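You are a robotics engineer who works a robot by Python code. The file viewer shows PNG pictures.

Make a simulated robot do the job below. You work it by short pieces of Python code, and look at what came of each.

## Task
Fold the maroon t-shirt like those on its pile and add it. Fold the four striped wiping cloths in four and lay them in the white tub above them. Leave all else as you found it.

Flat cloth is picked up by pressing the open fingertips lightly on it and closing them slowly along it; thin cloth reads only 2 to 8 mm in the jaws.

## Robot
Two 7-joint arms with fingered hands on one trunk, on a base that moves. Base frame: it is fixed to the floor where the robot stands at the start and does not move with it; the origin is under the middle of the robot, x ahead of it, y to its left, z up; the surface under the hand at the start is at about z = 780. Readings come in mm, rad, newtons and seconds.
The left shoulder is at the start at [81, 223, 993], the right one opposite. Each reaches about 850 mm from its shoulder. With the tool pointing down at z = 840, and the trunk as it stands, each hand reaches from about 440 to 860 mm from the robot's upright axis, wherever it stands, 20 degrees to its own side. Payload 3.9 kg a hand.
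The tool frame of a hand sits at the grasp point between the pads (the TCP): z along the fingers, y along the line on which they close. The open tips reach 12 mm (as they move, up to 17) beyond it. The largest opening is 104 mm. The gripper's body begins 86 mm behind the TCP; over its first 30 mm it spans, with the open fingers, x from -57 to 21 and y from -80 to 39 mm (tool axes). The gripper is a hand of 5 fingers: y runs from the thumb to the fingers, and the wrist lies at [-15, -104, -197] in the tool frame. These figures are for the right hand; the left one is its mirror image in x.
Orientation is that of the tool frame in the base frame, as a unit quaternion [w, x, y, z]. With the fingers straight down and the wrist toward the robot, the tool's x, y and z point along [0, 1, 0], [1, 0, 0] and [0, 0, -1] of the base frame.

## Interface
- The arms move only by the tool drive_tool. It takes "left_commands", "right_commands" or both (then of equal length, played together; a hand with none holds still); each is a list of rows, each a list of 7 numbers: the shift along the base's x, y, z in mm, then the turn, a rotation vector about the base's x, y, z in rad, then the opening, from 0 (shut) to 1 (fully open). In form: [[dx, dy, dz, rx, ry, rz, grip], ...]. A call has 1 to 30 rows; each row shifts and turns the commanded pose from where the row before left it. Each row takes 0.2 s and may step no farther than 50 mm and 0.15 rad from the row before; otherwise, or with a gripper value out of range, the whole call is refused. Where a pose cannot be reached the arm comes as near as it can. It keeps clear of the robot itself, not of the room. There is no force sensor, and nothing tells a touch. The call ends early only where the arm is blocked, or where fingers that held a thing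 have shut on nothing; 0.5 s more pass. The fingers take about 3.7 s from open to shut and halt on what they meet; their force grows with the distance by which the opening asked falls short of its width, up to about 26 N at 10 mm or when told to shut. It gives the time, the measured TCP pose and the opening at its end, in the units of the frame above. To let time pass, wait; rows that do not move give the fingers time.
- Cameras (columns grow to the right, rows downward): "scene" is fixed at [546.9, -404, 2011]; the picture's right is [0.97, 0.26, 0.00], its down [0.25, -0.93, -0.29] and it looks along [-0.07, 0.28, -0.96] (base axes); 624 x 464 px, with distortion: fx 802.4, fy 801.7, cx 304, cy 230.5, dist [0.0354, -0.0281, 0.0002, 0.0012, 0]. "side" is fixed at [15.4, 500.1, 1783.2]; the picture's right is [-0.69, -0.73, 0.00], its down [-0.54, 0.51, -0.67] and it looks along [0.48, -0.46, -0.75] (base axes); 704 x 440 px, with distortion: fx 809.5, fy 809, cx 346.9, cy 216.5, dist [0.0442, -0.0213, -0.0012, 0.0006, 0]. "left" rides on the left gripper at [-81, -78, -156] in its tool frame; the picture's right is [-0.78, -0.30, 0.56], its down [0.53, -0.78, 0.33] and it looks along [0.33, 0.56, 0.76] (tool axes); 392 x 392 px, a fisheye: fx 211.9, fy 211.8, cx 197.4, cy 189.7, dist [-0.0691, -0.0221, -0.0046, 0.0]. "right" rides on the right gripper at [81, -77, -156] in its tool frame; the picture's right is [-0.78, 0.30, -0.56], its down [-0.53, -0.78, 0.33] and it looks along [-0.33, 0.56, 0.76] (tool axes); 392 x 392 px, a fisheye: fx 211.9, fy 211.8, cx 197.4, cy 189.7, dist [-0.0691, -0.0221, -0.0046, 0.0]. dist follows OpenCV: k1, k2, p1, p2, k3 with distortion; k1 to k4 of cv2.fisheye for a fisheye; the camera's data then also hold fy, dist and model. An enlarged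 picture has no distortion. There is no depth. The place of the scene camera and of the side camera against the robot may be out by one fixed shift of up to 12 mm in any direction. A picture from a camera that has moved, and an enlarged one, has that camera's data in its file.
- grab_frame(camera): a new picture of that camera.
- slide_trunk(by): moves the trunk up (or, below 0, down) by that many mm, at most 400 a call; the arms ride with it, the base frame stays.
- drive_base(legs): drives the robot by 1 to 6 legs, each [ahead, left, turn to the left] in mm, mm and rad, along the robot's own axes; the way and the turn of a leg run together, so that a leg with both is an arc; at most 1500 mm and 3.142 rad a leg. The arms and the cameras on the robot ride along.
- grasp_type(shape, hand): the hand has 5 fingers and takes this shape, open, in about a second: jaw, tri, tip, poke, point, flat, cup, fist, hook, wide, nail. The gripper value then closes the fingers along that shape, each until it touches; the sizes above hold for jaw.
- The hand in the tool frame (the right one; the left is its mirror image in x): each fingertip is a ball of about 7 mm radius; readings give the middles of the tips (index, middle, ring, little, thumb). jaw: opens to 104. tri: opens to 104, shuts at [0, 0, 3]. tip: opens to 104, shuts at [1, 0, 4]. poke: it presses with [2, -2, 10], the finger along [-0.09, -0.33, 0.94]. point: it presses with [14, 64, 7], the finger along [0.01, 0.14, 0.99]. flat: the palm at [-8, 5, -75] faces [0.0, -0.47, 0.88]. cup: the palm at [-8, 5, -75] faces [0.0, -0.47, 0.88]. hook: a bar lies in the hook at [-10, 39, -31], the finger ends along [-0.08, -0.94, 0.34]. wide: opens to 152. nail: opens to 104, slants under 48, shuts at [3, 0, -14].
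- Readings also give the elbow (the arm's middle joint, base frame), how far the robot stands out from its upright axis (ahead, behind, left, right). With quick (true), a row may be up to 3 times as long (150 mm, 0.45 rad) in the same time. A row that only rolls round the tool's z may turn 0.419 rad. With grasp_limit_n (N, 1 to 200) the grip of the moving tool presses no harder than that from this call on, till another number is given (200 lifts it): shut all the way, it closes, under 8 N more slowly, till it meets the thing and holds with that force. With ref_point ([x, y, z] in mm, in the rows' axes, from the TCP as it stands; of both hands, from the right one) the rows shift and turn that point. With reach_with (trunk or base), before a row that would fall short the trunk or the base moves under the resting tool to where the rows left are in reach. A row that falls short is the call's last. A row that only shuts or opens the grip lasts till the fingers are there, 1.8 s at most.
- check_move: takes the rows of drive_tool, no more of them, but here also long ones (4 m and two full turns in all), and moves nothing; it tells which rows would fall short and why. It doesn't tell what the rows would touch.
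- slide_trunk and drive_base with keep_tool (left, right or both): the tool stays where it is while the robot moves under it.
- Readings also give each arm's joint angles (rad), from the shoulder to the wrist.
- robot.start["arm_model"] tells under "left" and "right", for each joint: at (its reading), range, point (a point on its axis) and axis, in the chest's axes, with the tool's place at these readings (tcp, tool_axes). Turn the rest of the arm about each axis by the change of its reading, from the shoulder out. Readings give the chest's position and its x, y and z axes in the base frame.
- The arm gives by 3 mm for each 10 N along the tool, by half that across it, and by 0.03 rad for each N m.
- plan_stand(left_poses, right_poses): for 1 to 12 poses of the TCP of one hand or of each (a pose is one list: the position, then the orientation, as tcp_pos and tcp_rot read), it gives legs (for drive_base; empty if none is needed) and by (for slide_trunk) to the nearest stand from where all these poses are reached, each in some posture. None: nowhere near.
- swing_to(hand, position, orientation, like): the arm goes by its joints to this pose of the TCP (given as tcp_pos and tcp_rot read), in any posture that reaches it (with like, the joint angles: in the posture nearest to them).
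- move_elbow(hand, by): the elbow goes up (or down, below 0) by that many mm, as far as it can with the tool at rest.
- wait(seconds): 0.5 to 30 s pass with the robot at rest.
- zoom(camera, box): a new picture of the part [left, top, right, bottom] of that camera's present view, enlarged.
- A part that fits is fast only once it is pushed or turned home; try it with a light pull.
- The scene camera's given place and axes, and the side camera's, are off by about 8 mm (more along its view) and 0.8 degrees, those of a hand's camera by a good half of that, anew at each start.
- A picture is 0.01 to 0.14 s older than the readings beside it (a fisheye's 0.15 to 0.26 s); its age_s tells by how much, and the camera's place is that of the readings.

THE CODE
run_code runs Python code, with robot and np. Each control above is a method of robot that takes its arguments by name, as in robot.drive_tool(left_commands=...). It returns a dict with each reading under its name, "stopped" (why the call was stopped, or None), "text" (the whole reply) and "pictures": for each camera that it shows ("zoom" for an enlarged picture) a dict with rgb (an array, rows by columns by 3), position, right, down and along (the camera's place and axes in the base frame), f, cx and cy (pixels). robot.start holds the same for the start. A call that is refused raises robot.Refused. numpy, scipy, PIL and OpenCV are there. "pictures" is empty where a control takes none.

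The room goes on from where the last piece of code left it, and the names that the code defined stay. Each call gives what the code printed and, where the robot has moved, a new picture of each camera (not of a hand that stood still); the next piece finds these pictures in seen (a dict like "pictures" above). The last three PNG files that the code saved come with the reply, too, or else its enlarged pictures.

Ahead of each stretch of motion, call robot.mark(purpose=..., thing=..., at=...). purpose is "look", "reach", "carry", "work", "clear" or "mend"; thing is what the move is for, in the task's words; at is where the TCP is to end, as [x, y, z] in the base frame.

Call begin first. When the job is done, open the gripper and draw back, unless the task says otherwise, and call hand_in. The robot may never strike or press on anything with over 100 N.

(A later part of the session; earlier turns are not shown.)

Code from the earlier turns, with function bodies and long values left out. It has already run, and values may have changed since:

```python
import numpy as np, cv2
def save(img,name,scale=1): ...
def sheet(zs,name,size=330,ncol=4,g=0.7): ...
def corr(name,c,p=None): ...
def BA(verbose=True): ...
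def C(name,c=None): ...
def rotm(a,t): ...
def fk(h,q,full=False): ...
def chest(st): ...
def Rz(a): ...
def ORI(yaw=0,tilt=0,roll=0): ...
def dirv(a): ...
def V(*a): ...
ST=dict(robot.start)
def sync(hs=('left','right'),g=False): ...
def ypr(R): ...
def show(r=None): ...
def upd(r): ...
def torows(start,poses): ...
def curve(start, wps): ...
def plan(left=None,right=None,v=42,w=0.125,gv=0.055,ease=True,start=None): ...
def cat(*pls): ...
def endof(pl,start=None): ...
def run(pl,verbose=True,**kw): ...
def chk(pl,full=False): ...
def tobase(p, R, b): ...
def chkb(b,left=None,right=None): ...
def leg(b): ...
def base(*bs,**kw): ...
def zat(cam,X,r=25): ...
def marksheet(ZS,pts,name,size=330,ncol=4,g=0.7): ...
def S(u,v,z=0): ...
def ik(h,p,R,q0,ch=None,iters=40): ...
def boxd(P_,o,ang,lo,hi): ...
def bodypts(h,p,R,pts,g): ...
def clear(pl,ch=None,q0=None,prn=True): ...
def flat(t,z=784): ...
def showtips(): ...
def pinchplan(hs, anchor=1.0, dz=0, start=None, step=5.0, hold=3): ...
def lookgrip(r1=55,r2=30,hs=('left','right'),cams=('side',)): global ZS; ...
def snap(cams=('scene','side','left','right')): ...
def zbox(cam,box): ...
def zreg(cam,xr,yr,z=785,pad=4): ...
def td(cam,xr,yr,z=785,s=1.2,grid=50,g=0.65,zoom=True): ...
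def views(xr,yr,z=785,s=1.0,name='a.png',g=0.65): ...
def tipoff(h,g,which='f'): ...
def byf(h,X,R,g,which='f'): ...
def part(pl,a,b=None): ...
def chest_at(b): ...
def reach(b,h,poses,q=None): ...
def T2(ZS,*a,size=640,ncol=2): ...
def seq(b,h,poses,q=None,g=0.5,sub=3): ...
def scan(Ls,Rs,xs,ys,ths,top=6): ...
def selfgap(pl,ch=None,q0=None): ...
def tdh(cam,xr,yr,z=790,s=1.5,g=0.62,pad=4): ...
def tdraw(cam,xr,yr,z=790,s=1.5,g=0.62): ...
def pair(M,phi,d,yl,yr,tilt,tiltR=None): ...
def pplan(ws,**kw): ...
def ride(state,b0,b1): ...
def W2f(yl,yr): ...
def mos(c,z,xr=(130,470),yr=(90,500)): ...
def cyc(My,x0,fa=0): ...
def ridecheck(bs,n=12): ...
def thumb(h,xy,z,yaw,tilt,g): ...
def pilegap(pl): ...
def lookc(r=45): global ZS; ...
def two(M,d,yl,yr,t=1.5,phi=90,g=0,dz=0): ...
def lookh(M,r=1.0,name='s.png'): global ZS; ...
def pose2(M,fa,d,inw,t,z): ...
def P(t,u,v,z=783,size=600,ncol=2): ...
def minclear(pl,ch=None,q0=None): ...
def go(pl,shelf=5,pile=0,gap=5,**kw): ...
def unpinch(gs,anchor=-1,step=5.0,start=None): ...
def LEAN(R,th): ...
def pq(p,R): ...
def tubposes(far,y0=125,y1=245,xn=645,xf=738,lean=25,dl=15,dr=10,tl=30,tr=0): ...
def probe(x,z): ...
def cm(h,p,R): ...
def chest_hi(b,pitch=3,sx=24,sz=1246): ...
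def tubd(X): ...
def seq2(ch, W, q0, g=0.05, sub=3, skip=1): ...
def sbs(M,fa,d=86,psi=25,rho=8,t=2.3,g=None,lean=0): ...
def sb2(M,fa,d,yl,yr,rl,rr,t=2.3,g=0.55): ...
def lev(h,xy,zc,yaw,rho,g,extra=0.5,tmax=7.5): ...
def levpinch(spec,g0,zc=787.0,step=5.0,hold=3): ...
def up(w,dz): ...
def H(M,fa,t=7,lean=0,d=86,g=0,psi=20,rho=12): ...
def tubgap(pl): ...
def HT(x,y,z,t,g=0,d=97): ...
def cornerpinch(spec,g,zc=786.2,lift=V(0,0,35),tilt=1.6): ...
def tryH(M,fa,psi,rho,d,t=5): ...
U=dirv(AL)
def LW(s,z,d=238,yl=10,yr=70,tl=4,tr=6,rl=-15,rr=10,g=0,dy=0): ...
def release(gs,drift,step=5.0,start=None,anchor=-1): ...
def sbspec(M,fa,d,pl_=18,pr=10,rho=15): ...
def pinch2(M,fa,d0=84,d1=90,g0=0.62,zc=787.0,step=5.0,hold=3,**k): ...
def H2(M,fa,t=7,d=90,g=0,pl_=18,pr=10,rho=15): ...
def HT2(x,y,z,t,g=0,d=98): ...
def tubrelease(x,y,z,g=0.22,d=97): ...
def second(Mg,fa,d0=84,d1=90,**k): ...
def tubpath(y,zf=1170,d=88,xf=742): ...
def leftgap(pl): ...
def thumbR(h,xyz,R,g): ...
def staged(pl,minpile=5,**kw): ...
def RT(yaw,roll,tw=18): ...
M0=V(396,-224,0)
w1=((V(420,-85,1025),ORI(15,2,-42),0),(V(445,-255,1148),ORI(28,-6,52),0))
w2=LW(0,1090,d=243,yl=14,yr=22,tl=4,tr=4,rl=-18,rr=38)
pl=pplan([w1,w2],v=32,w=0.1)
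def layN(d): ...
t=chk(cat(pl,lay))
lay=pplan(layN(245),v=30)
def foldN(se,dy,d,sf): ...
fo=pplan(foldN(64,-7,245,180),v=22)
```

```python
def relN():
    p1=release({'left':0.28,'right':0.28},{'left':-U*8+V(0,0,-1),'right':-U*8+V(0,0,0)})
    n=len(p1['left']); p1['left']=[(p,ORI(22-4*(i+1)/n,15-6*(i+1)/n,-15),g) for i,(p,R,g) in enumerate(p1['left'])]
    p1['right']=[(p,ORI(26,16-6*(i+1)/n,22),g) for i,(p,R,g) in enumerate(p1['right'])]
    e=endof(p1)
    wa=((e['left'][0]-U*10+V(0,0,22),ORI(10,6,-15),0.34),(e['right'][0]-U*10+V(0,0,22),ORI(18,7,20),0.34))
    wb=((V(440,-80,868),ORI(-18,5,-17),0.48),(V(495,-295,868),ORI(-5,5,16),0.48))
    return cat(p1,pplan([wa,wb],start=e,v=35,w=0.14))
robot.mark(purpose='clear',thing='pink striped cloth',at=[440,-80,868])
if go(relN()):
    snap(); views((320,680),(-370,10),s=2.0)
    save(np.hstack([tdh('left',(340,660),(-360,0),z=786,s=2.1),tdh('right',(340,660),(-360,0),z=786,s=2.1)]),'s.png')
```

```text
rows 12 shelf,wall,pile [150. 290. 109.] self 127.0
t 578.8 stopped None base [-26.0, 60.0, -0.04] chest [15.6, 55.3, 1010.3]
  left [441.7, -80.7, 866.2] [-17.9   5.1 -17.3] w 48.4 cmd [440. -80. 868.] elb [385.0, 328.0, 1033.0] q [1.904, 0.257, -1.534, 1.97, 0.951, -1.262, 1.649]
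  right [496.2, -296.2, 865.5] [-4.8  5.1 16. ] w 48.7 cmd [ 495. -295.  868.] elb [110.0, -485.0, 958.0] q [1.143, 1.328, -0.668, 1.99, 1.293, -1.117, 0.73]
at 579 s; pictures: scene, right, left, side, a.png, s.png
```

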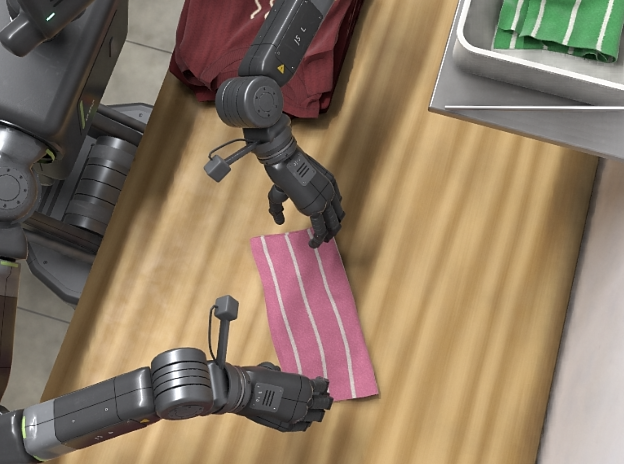

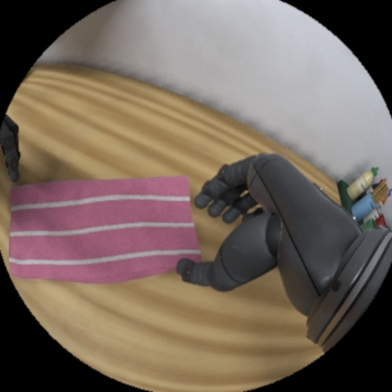

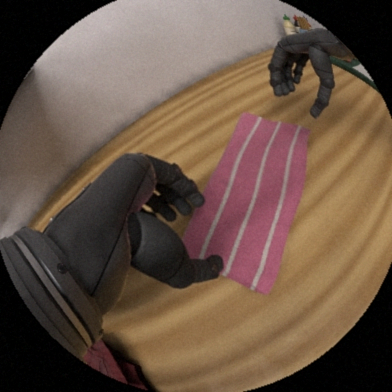

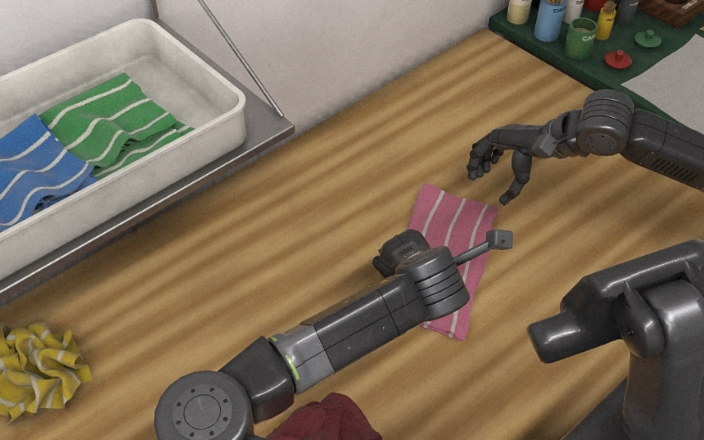

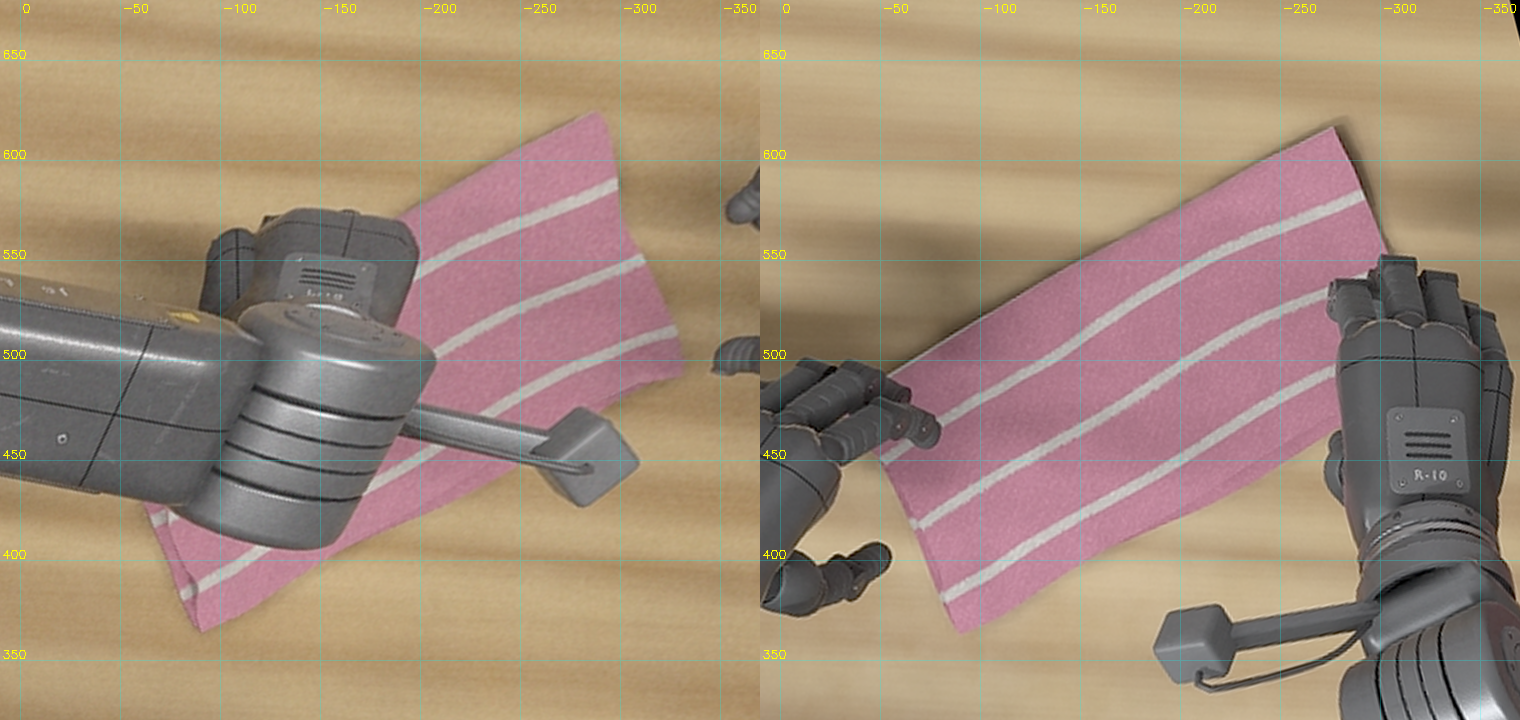

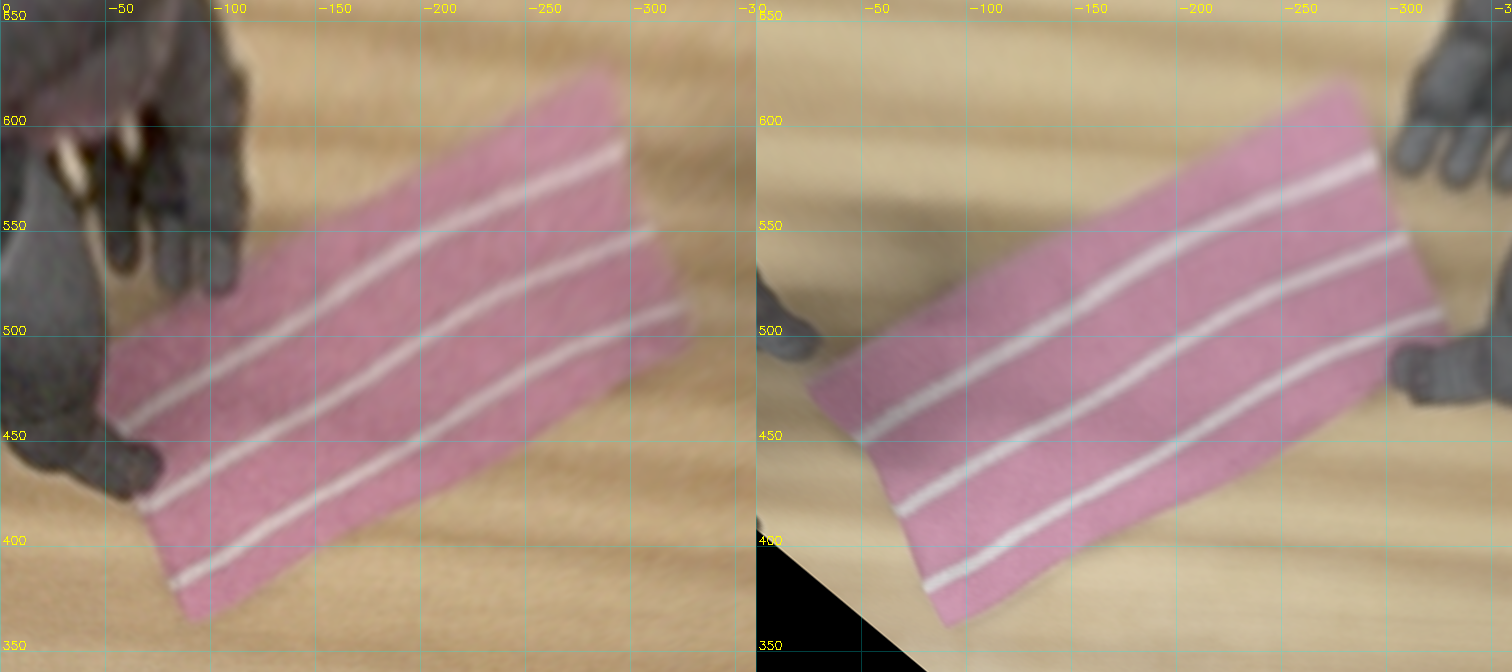

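```python
def sbspec(M,fa,d,pl_=3,pr=3,rho=(21,13)):
    M=np.asarray(M,float)[:2]; l=dirv(fa+90)[:2]; rl,rr=(rho,rho) if np.isscalar(rho) else rho
    return {'left':(M+l*d/2,fa-pl_,rl),'right':(M-l*d/2,fa+pr,rr)}
def H2(M,fa,t=7,d=92,g=0,pl_=3,pr=3,rho=(21,13)):
    s=sbspec(M,fa,d,pl_,pr,rho)
    return (V(*s['left'][0],M[2]),ORI(s['left'][1],t,-s['left'][2]),g),(V(*s['right'][0],M[2]),ORI(s['right'][1],t,s['right'][2]),g)
ZC={'left':787.8,'right':787.2}
def second(Mg,fa,d=92,g0=0.62,**k):
    s=sbspec(Mg,fa,d,**k); w0={h:lev(h,s[h][0],ZC[h],s[h][1],s[h][2],g0) for h in s}
    pa=plan(left=[(w0['left'][0]+dirv(fa+90)*6+V(0,0,40),w0['left'][1],g0),up(w0['left'],10),w0['left']],right=[(w0['right'][0]-dirv(fa+90)*4+V(0,0,40),w0['right'][1],g0),up(w0['right'],10),w0['right']],v=[35,16,6],w=0.14)
    n=int(np.ceil(g0*104/5)); pb={h:[lev(h,s[h][0],ZC[h],s[h][1],s[h][2],g0*(1-i/n)) for i in range(1,n+1)] for h in s}
    for h in pb: pb[h]+=[pb[h][-1]]*3
    pc=pplan([H2((Mg[0],Mg[1],832),fa+1,d=d,**k)],start=endof(pb),v=14,ease=False)
    return cat(pa,pb,pc)
full=second(V(489.3,-184,0),-61)
print(chk(full)[:200],selfgap(full).round(),minclear(full)['left'].min(0).round())
```

```text
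every row is in reach
left fingertips at the last pose, as now bent (base frame): [[539.0, -194.0, 833.0], [553.0, -187.0, 827.0], [569.0, -180.0, 824.0], [586.0, -172.0, 830.0], [515.0, -134.0, 823.0 [115.  74.  43.  22.  11.   8.   6.   3.  -3.  -6.  -6.  -6.  -6.  -6.  -5.  -5.  -5.  -5.  -5.  -5.  -5.  -4.  -4.  -4.  -4.  -4.  -4.  -4.  -4.  -4.  -5.] [ 56. 246.  30.]
at 579 s; pictures: scene, side
```

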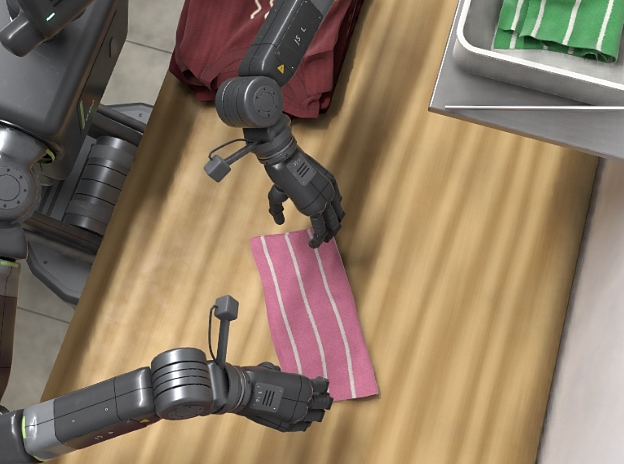

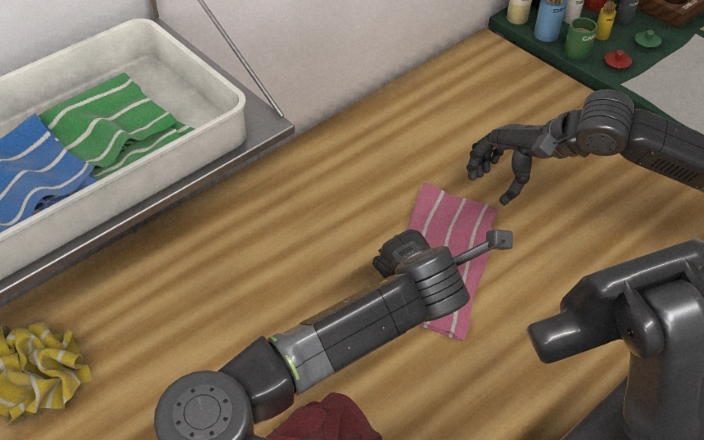

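```python
K2=dict(pl_=3,pr=3,rho=(22,15))
full=second(V(489.3,-184,0),-61,d=93,**K2)
robot.mark(purpose='work',thing='pink striped cloth',at=[489,-184,791])
if go(full,gap=0):
    snap(); lookc(r=75)
```

```text
rows 31 shelf,wall,pile [ 56. 243.  28.] self 5.0
t 586.4 stopped None base [-26.0, 60.0, -0.04] chest [16.8, 55.6, 1009.1]
  left [530.6, -162.2, 830.1] [-63.    7.  -22.3] w 7.4 cmd [ 529.6 -160.8  832. ] elb [388.0, 247.0, 977.0] q [1.731, 0.007, -1.443, 1.044, 1.868, -0.887, -0.061]
  right [450.7, -208.2, 829.7] [-57.    6.9  14.9] w 5.6 cmd [ 449.  -207.2  832. ] elb [242.0, -428.0, 991.0] q [1.758, 0.934, -1.496, 2.342, 0.815, -1.955, 2.258]
at 586 s; pictures: scene, right, left, side, s.png
```

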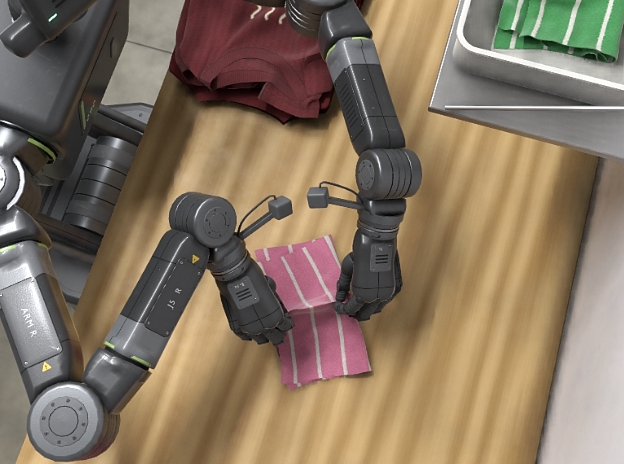

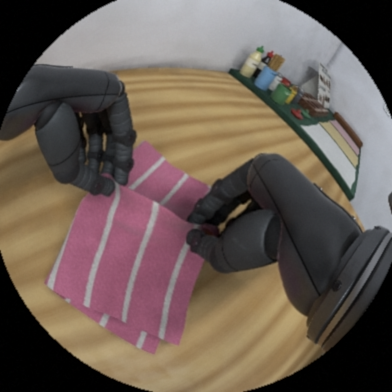

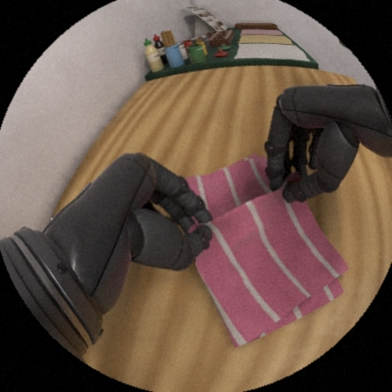

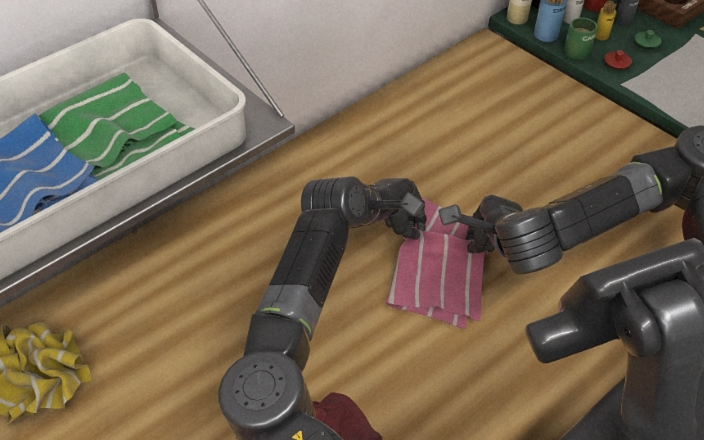

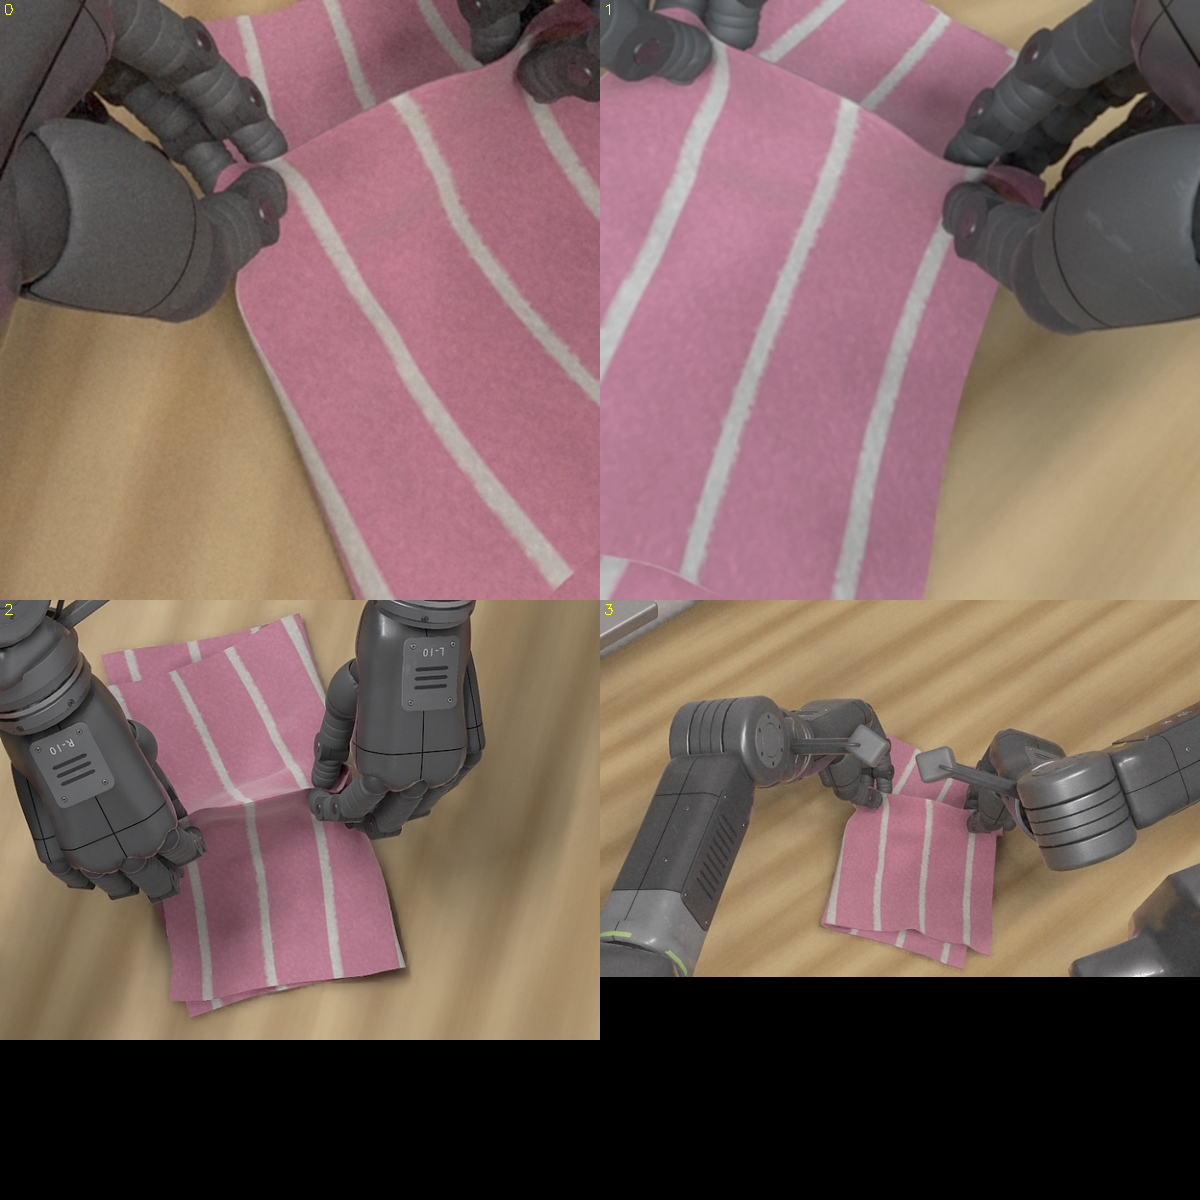

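```python
Rt=V(*ST['right_tcp_pos']); Lt=V(*ST['left_tcp_pos'])
ZS=[zat('side',Rt+V(-10,0,-15),32),zat('left',Rt+V(-10,0,-15),34),zat('right',Rt+V(-12,0,-10),45),zat('right',Lt+V(10,0,-12),36),zat('side',Lt+V(0,15,-15),32),zat('scene',Rt+V(0,-25,-15),36)]
sheet(ZS,'s.png',size=600,ncol=3,g=0.55)
print(ST['left_fingertips'],ST['right_fingertips'])
```

```text
[[-5.5, 10.0, 2.8], [11.7, 7.6, 2.8], [28.5, 5.2, 0.3], [42.0, 7.5, -11.7], [-1.3, -4.3, -0.3]] [[6.2, 10.0, 3.3], [-11.0, 10.5, 3.6], [-28.3, 6.0, -0.3], [-43.7, 8.5, -11.7], [0.5, -4.7, 0.4]]
at 586 s; pictures: s.png
```

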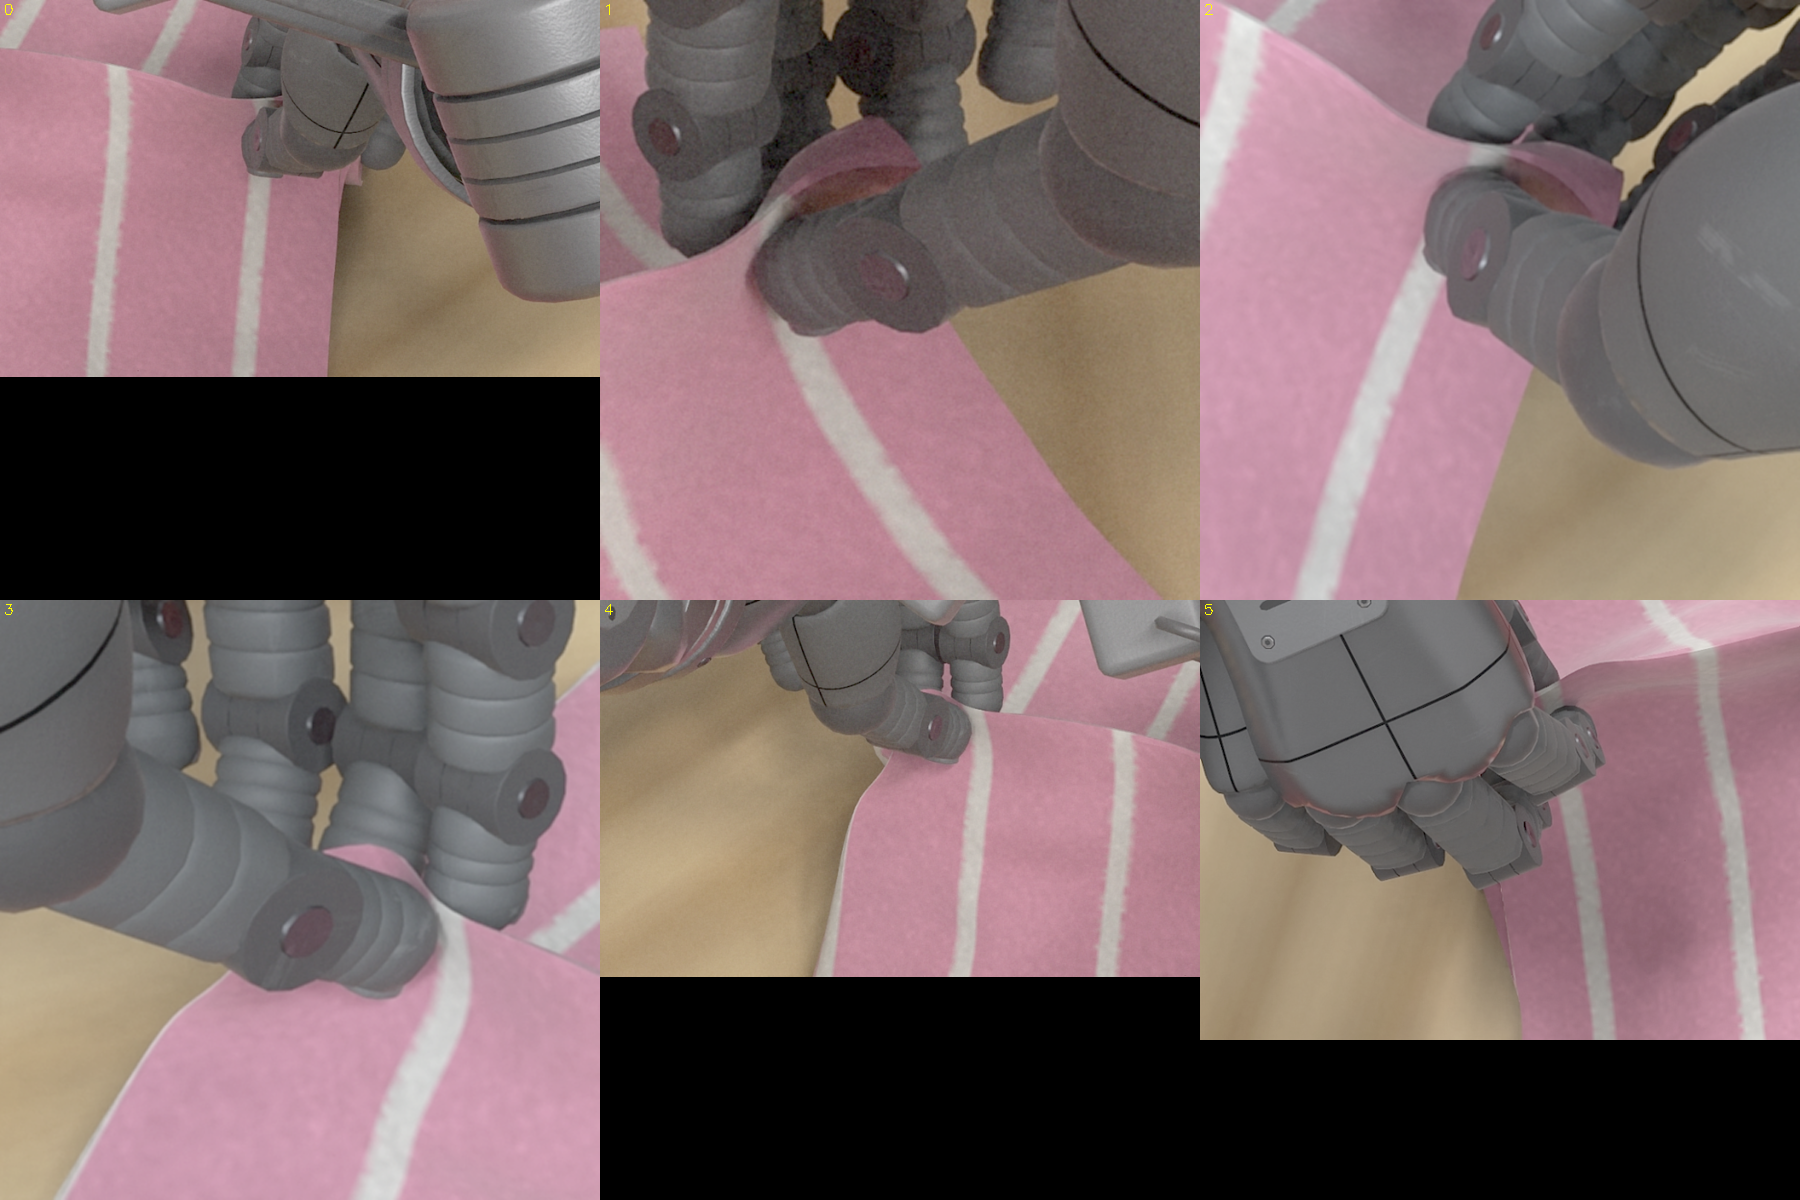

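```python
views((340,660),(-350,-20),s=2.3,z=784)
save(np.hstack([tdh('left',(340,660),(-350,-20),z=784,s=2.3),tdh('right',(340,660),(-350,-20),z=784,s=2.3)]),'s.png')
```

```text
at 586 s; pictures: a.png, s.png
```

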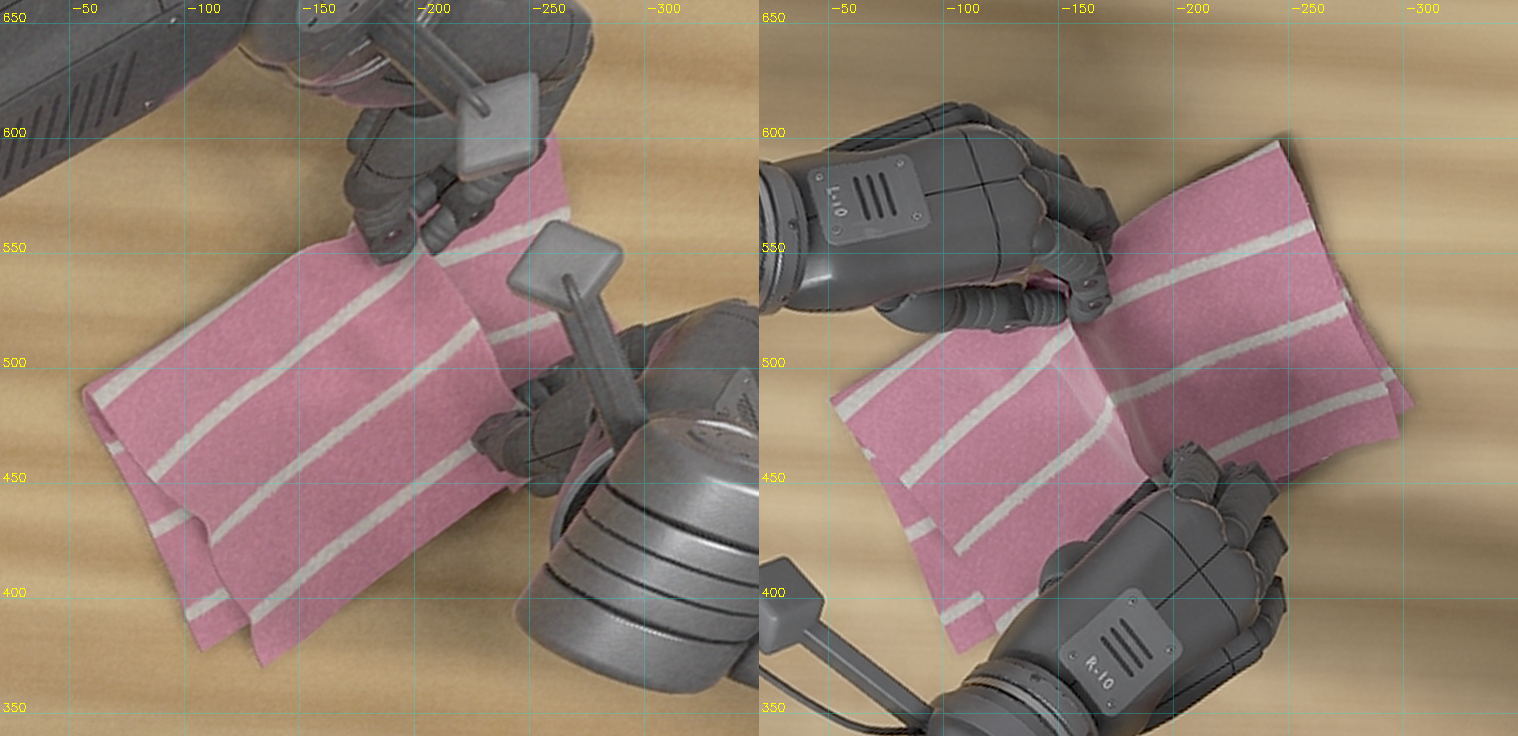

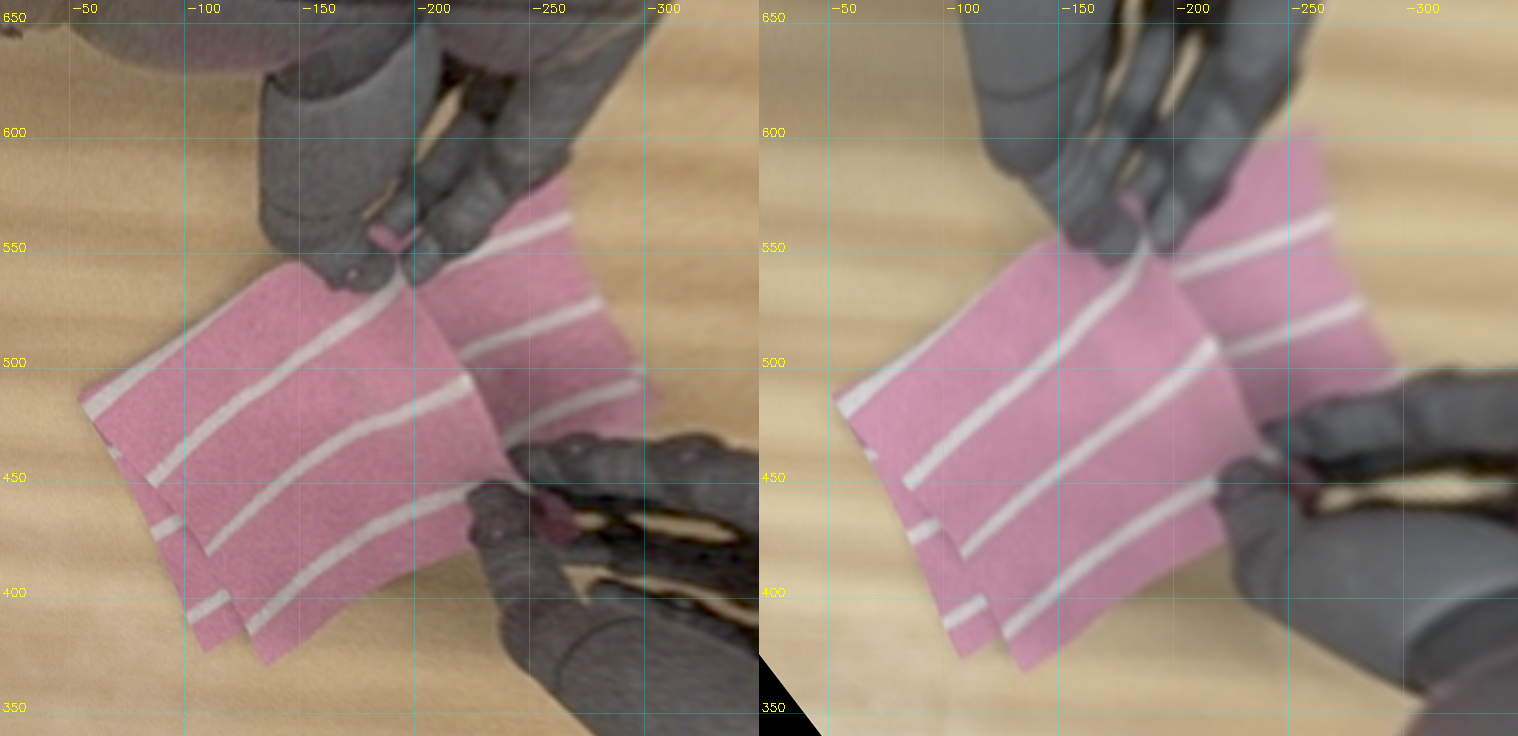

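```python
Mg=V(491,-183,0); fa=-61
s=sbspec(Mg,fa,93,**K2)
w0={h:lev(h,s[h][0],790,s[h][1],s[h][2],0) for h in s}
pa=plan(left=[up(w0['left'],8),w0['left']],right=[up(w0['right'],8),w0['right']],v=[9,5],ease=False)
n=8; pb={h:[lev(h,s[h][0],788.5,s[h][1],s[h][2],0.05+0.35*i/n) for i in range(1,n+1)] for h in s}
K1=dict(pl_=17,pr=10,rho=15)
s1=sbspec(Mg,fa,84,**K1); w1={h:lev(h,s1[h][0],787,s1[h][1],s1[h][2],0.62) for h in s1}
e=endof(pb)
pc=plan(left=[(e['left'][0]+V(0,0,10),e['left'][1],0.44),up(w1['left'],26)],right=[(e['right'][0]+V(0,0,10),e['right'][1],0.44),up(w1['right'],26)],start=e,v=10,ease=False)
robot.mark(purpose='mend',thing='pink striped cloth',at=[491,-183,791])
if go(cat(pa,pb,pc),gap=0):
    snap(); views((340,660),(-350,-20),s=2.3,z=784)
    save(np.hstack([tdh('left',(340,660),(-350,-20),z=784,s=2.3),tdh('right',(340,660),(-350,-20),z=784,s=2.3)]),'s.png')
```

```text
rows 18 shelf,wall,pile [ 74. 237.  41.] self 5.0
t 591.1 stopped None base [-26.0, 60.0, -0.04] chest [16.9, 55.4, 1008.8]
  left [529.2, -163.6, 816.2] [-77.9   3.3 -15.3] w 63.9 cmd [ 527.7 -162.6  817.8] elb [381.0, 203.0, 980.1] q [1.738, -0.127, -1.41, 0.815, 1.916, -1.087, -0.415]
  right [455.7, -205.0, 816.1] [-50.9   2.9  15. ] w 63.5 cmd [ 454.3 -203.4  817.8] elb [225.0, -440.0, 988.0] q [1.74, 0.998, -1.494, 2.327, 0.829, -1.792, 2.154]
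at 591 s; pictures: scene, right, left, side, a.png, s.png
```

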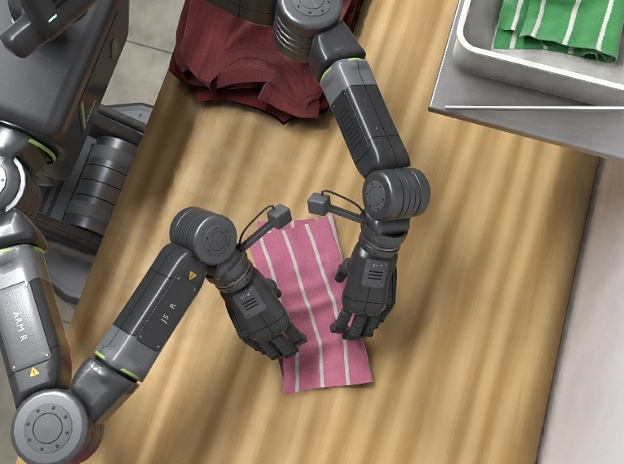

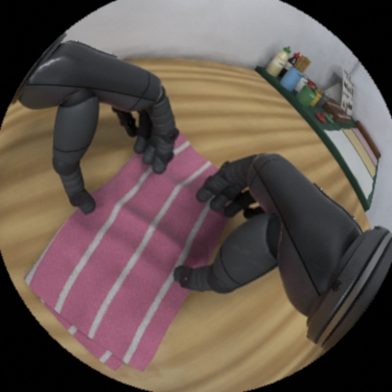

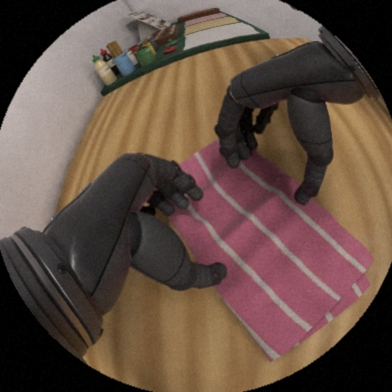

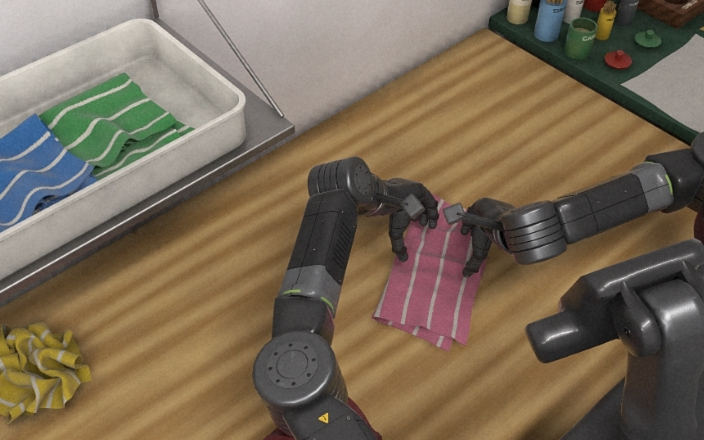

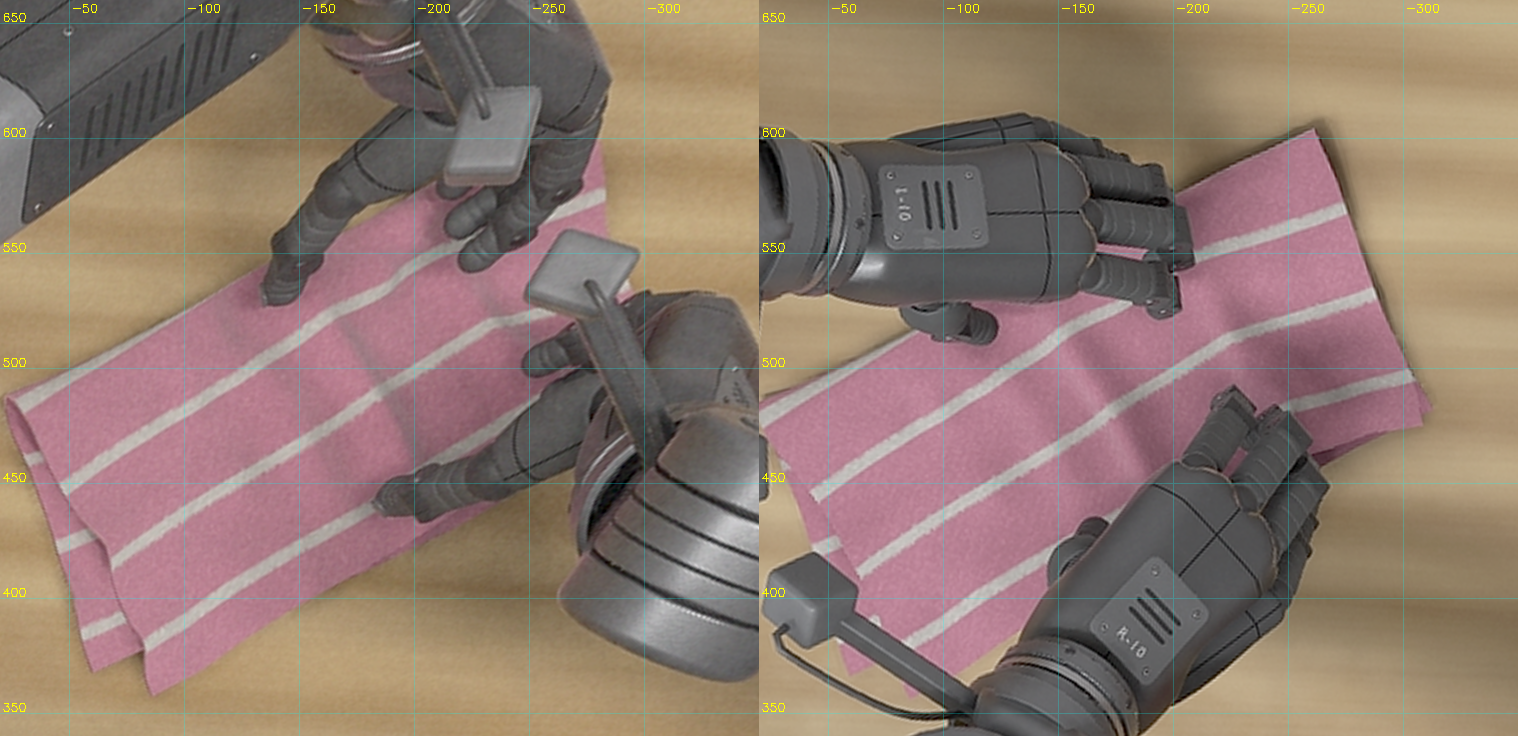

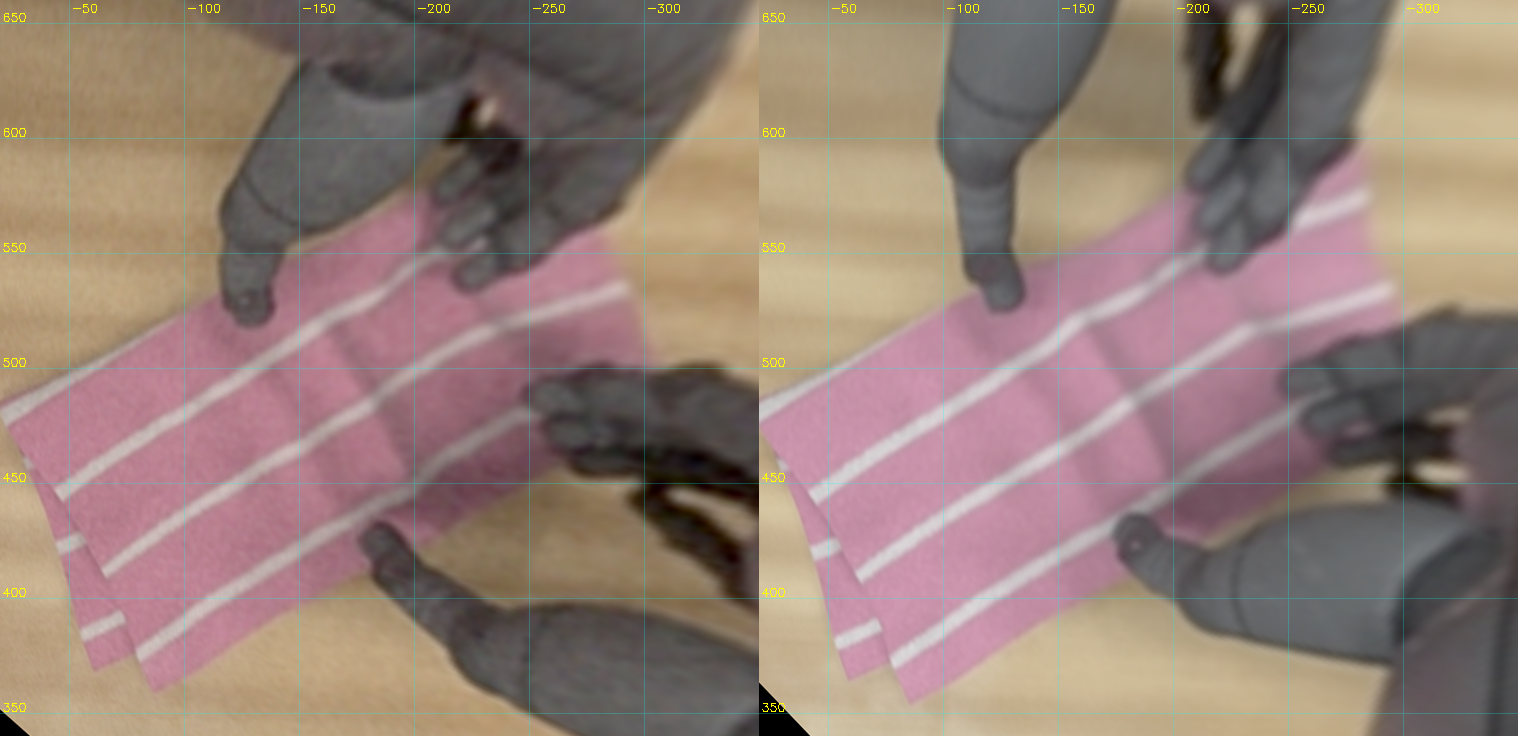

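```python
X=V(445,-215,790)
ZS=[zat('left',X,50),zat('right',X,70),zat('side',X,55),zat('scene',V(460,-260,790),45)]
sheet(ZS,'s.png',size=700,ncol=2,g=0.55)
```

```text
at 591 s; pictures: s.png
```

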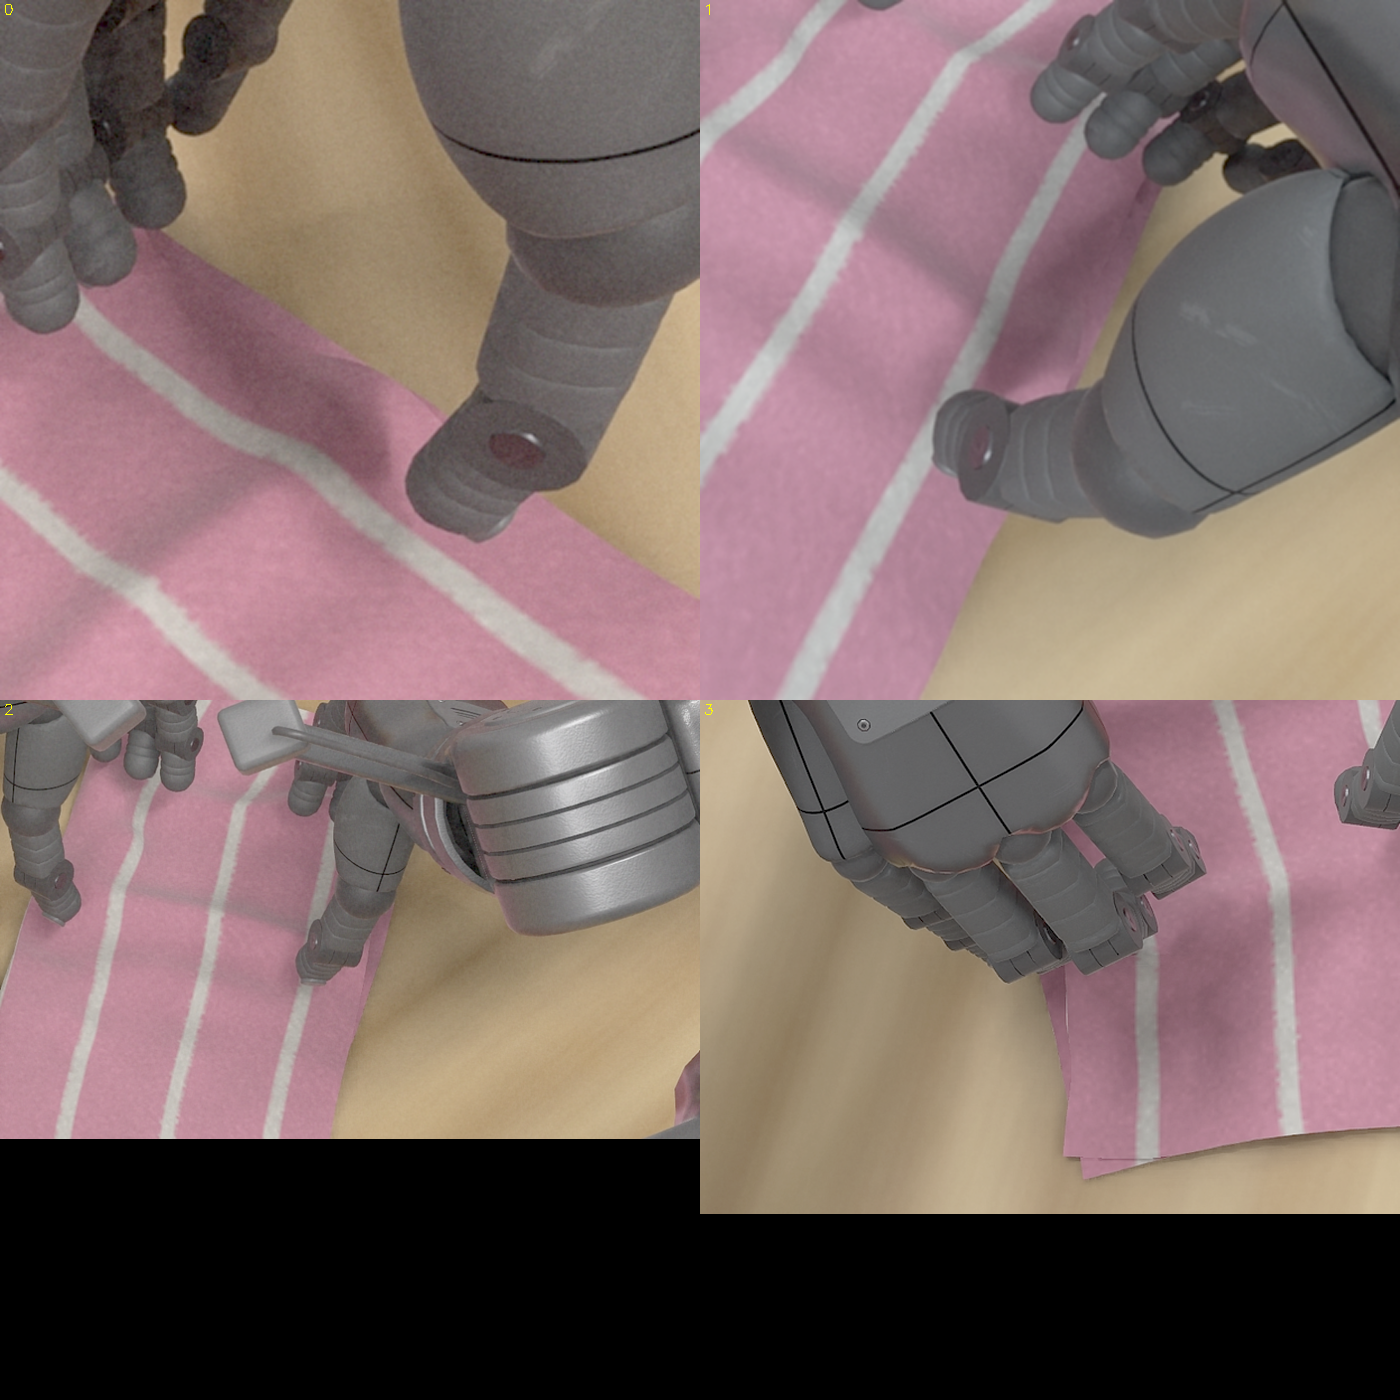

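```python
Cc=V(483,-166,0); fa=-63.5; a_=dirv(fa); l_=dirv(fa+90); yaw=fa+7
F=Cc+a_*35-l_*40
def wf(g,zc): return lev('right',(F-dirv(yaw)*(7.3+52*g))[:2],zc,yaw,14,g)
pa=plan(right=[up(wf(0.36,787.5),9),wf(0.36,787.5)],v=[12,5],ease=False)
pb={'right':[wf(0.36+0.48*i/9,787.5) for i in range(1,10)]}; pb['right'].append(pb['right'][-1])
s1=sbspec(Cc,fa,84,**K1); w1={h:lev(h,s1[h][0],787,s1[h][1],s1[h][2],0.62) for h in s1}
e=endof(pb); pc=plan(right=[up(e['right'],12),up(w1['right'],26)],start=e,v=10,ease=False)
robot.mark(purpose='mend',thing='pink striped cloth',at=[float(x) for x in pb['right'][-1][0].round()])
if go(cat(pa,pb,pc),gap=0):
    snap(); views((330,650),(-330,10),s=2.2,z=784)
```

```text
rows 23 shelf,wall,pile [213. 376. 196.] self 2.0
t 596.3 stopped None base [-26.0, 60.0, -0.04] chest [16.9, 55.3, 1008.8]
  left [529.0, -164.1, 816.3] [-77.9   3.3 -15.3] w 63.9 cmd [ 527.7 -162.6  817.8] elb [381.0, 203.0, 980.1] q [1.738, -0.129, -1.408, 0.813, 1.916, -1.087, -0.415]
  right [447.4, -186.7, 816.2] [-53.4   3.1  14.9] w 66.0 cmd [ 445.4 -184.7  817.8] elb [246.0, -425.0, 1007.0] q [1.847, 0.92, -1.614, 2.342, 0.883, -1.836, 2.306]
at 596 s; pictures: scene, right, side, a.png
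```

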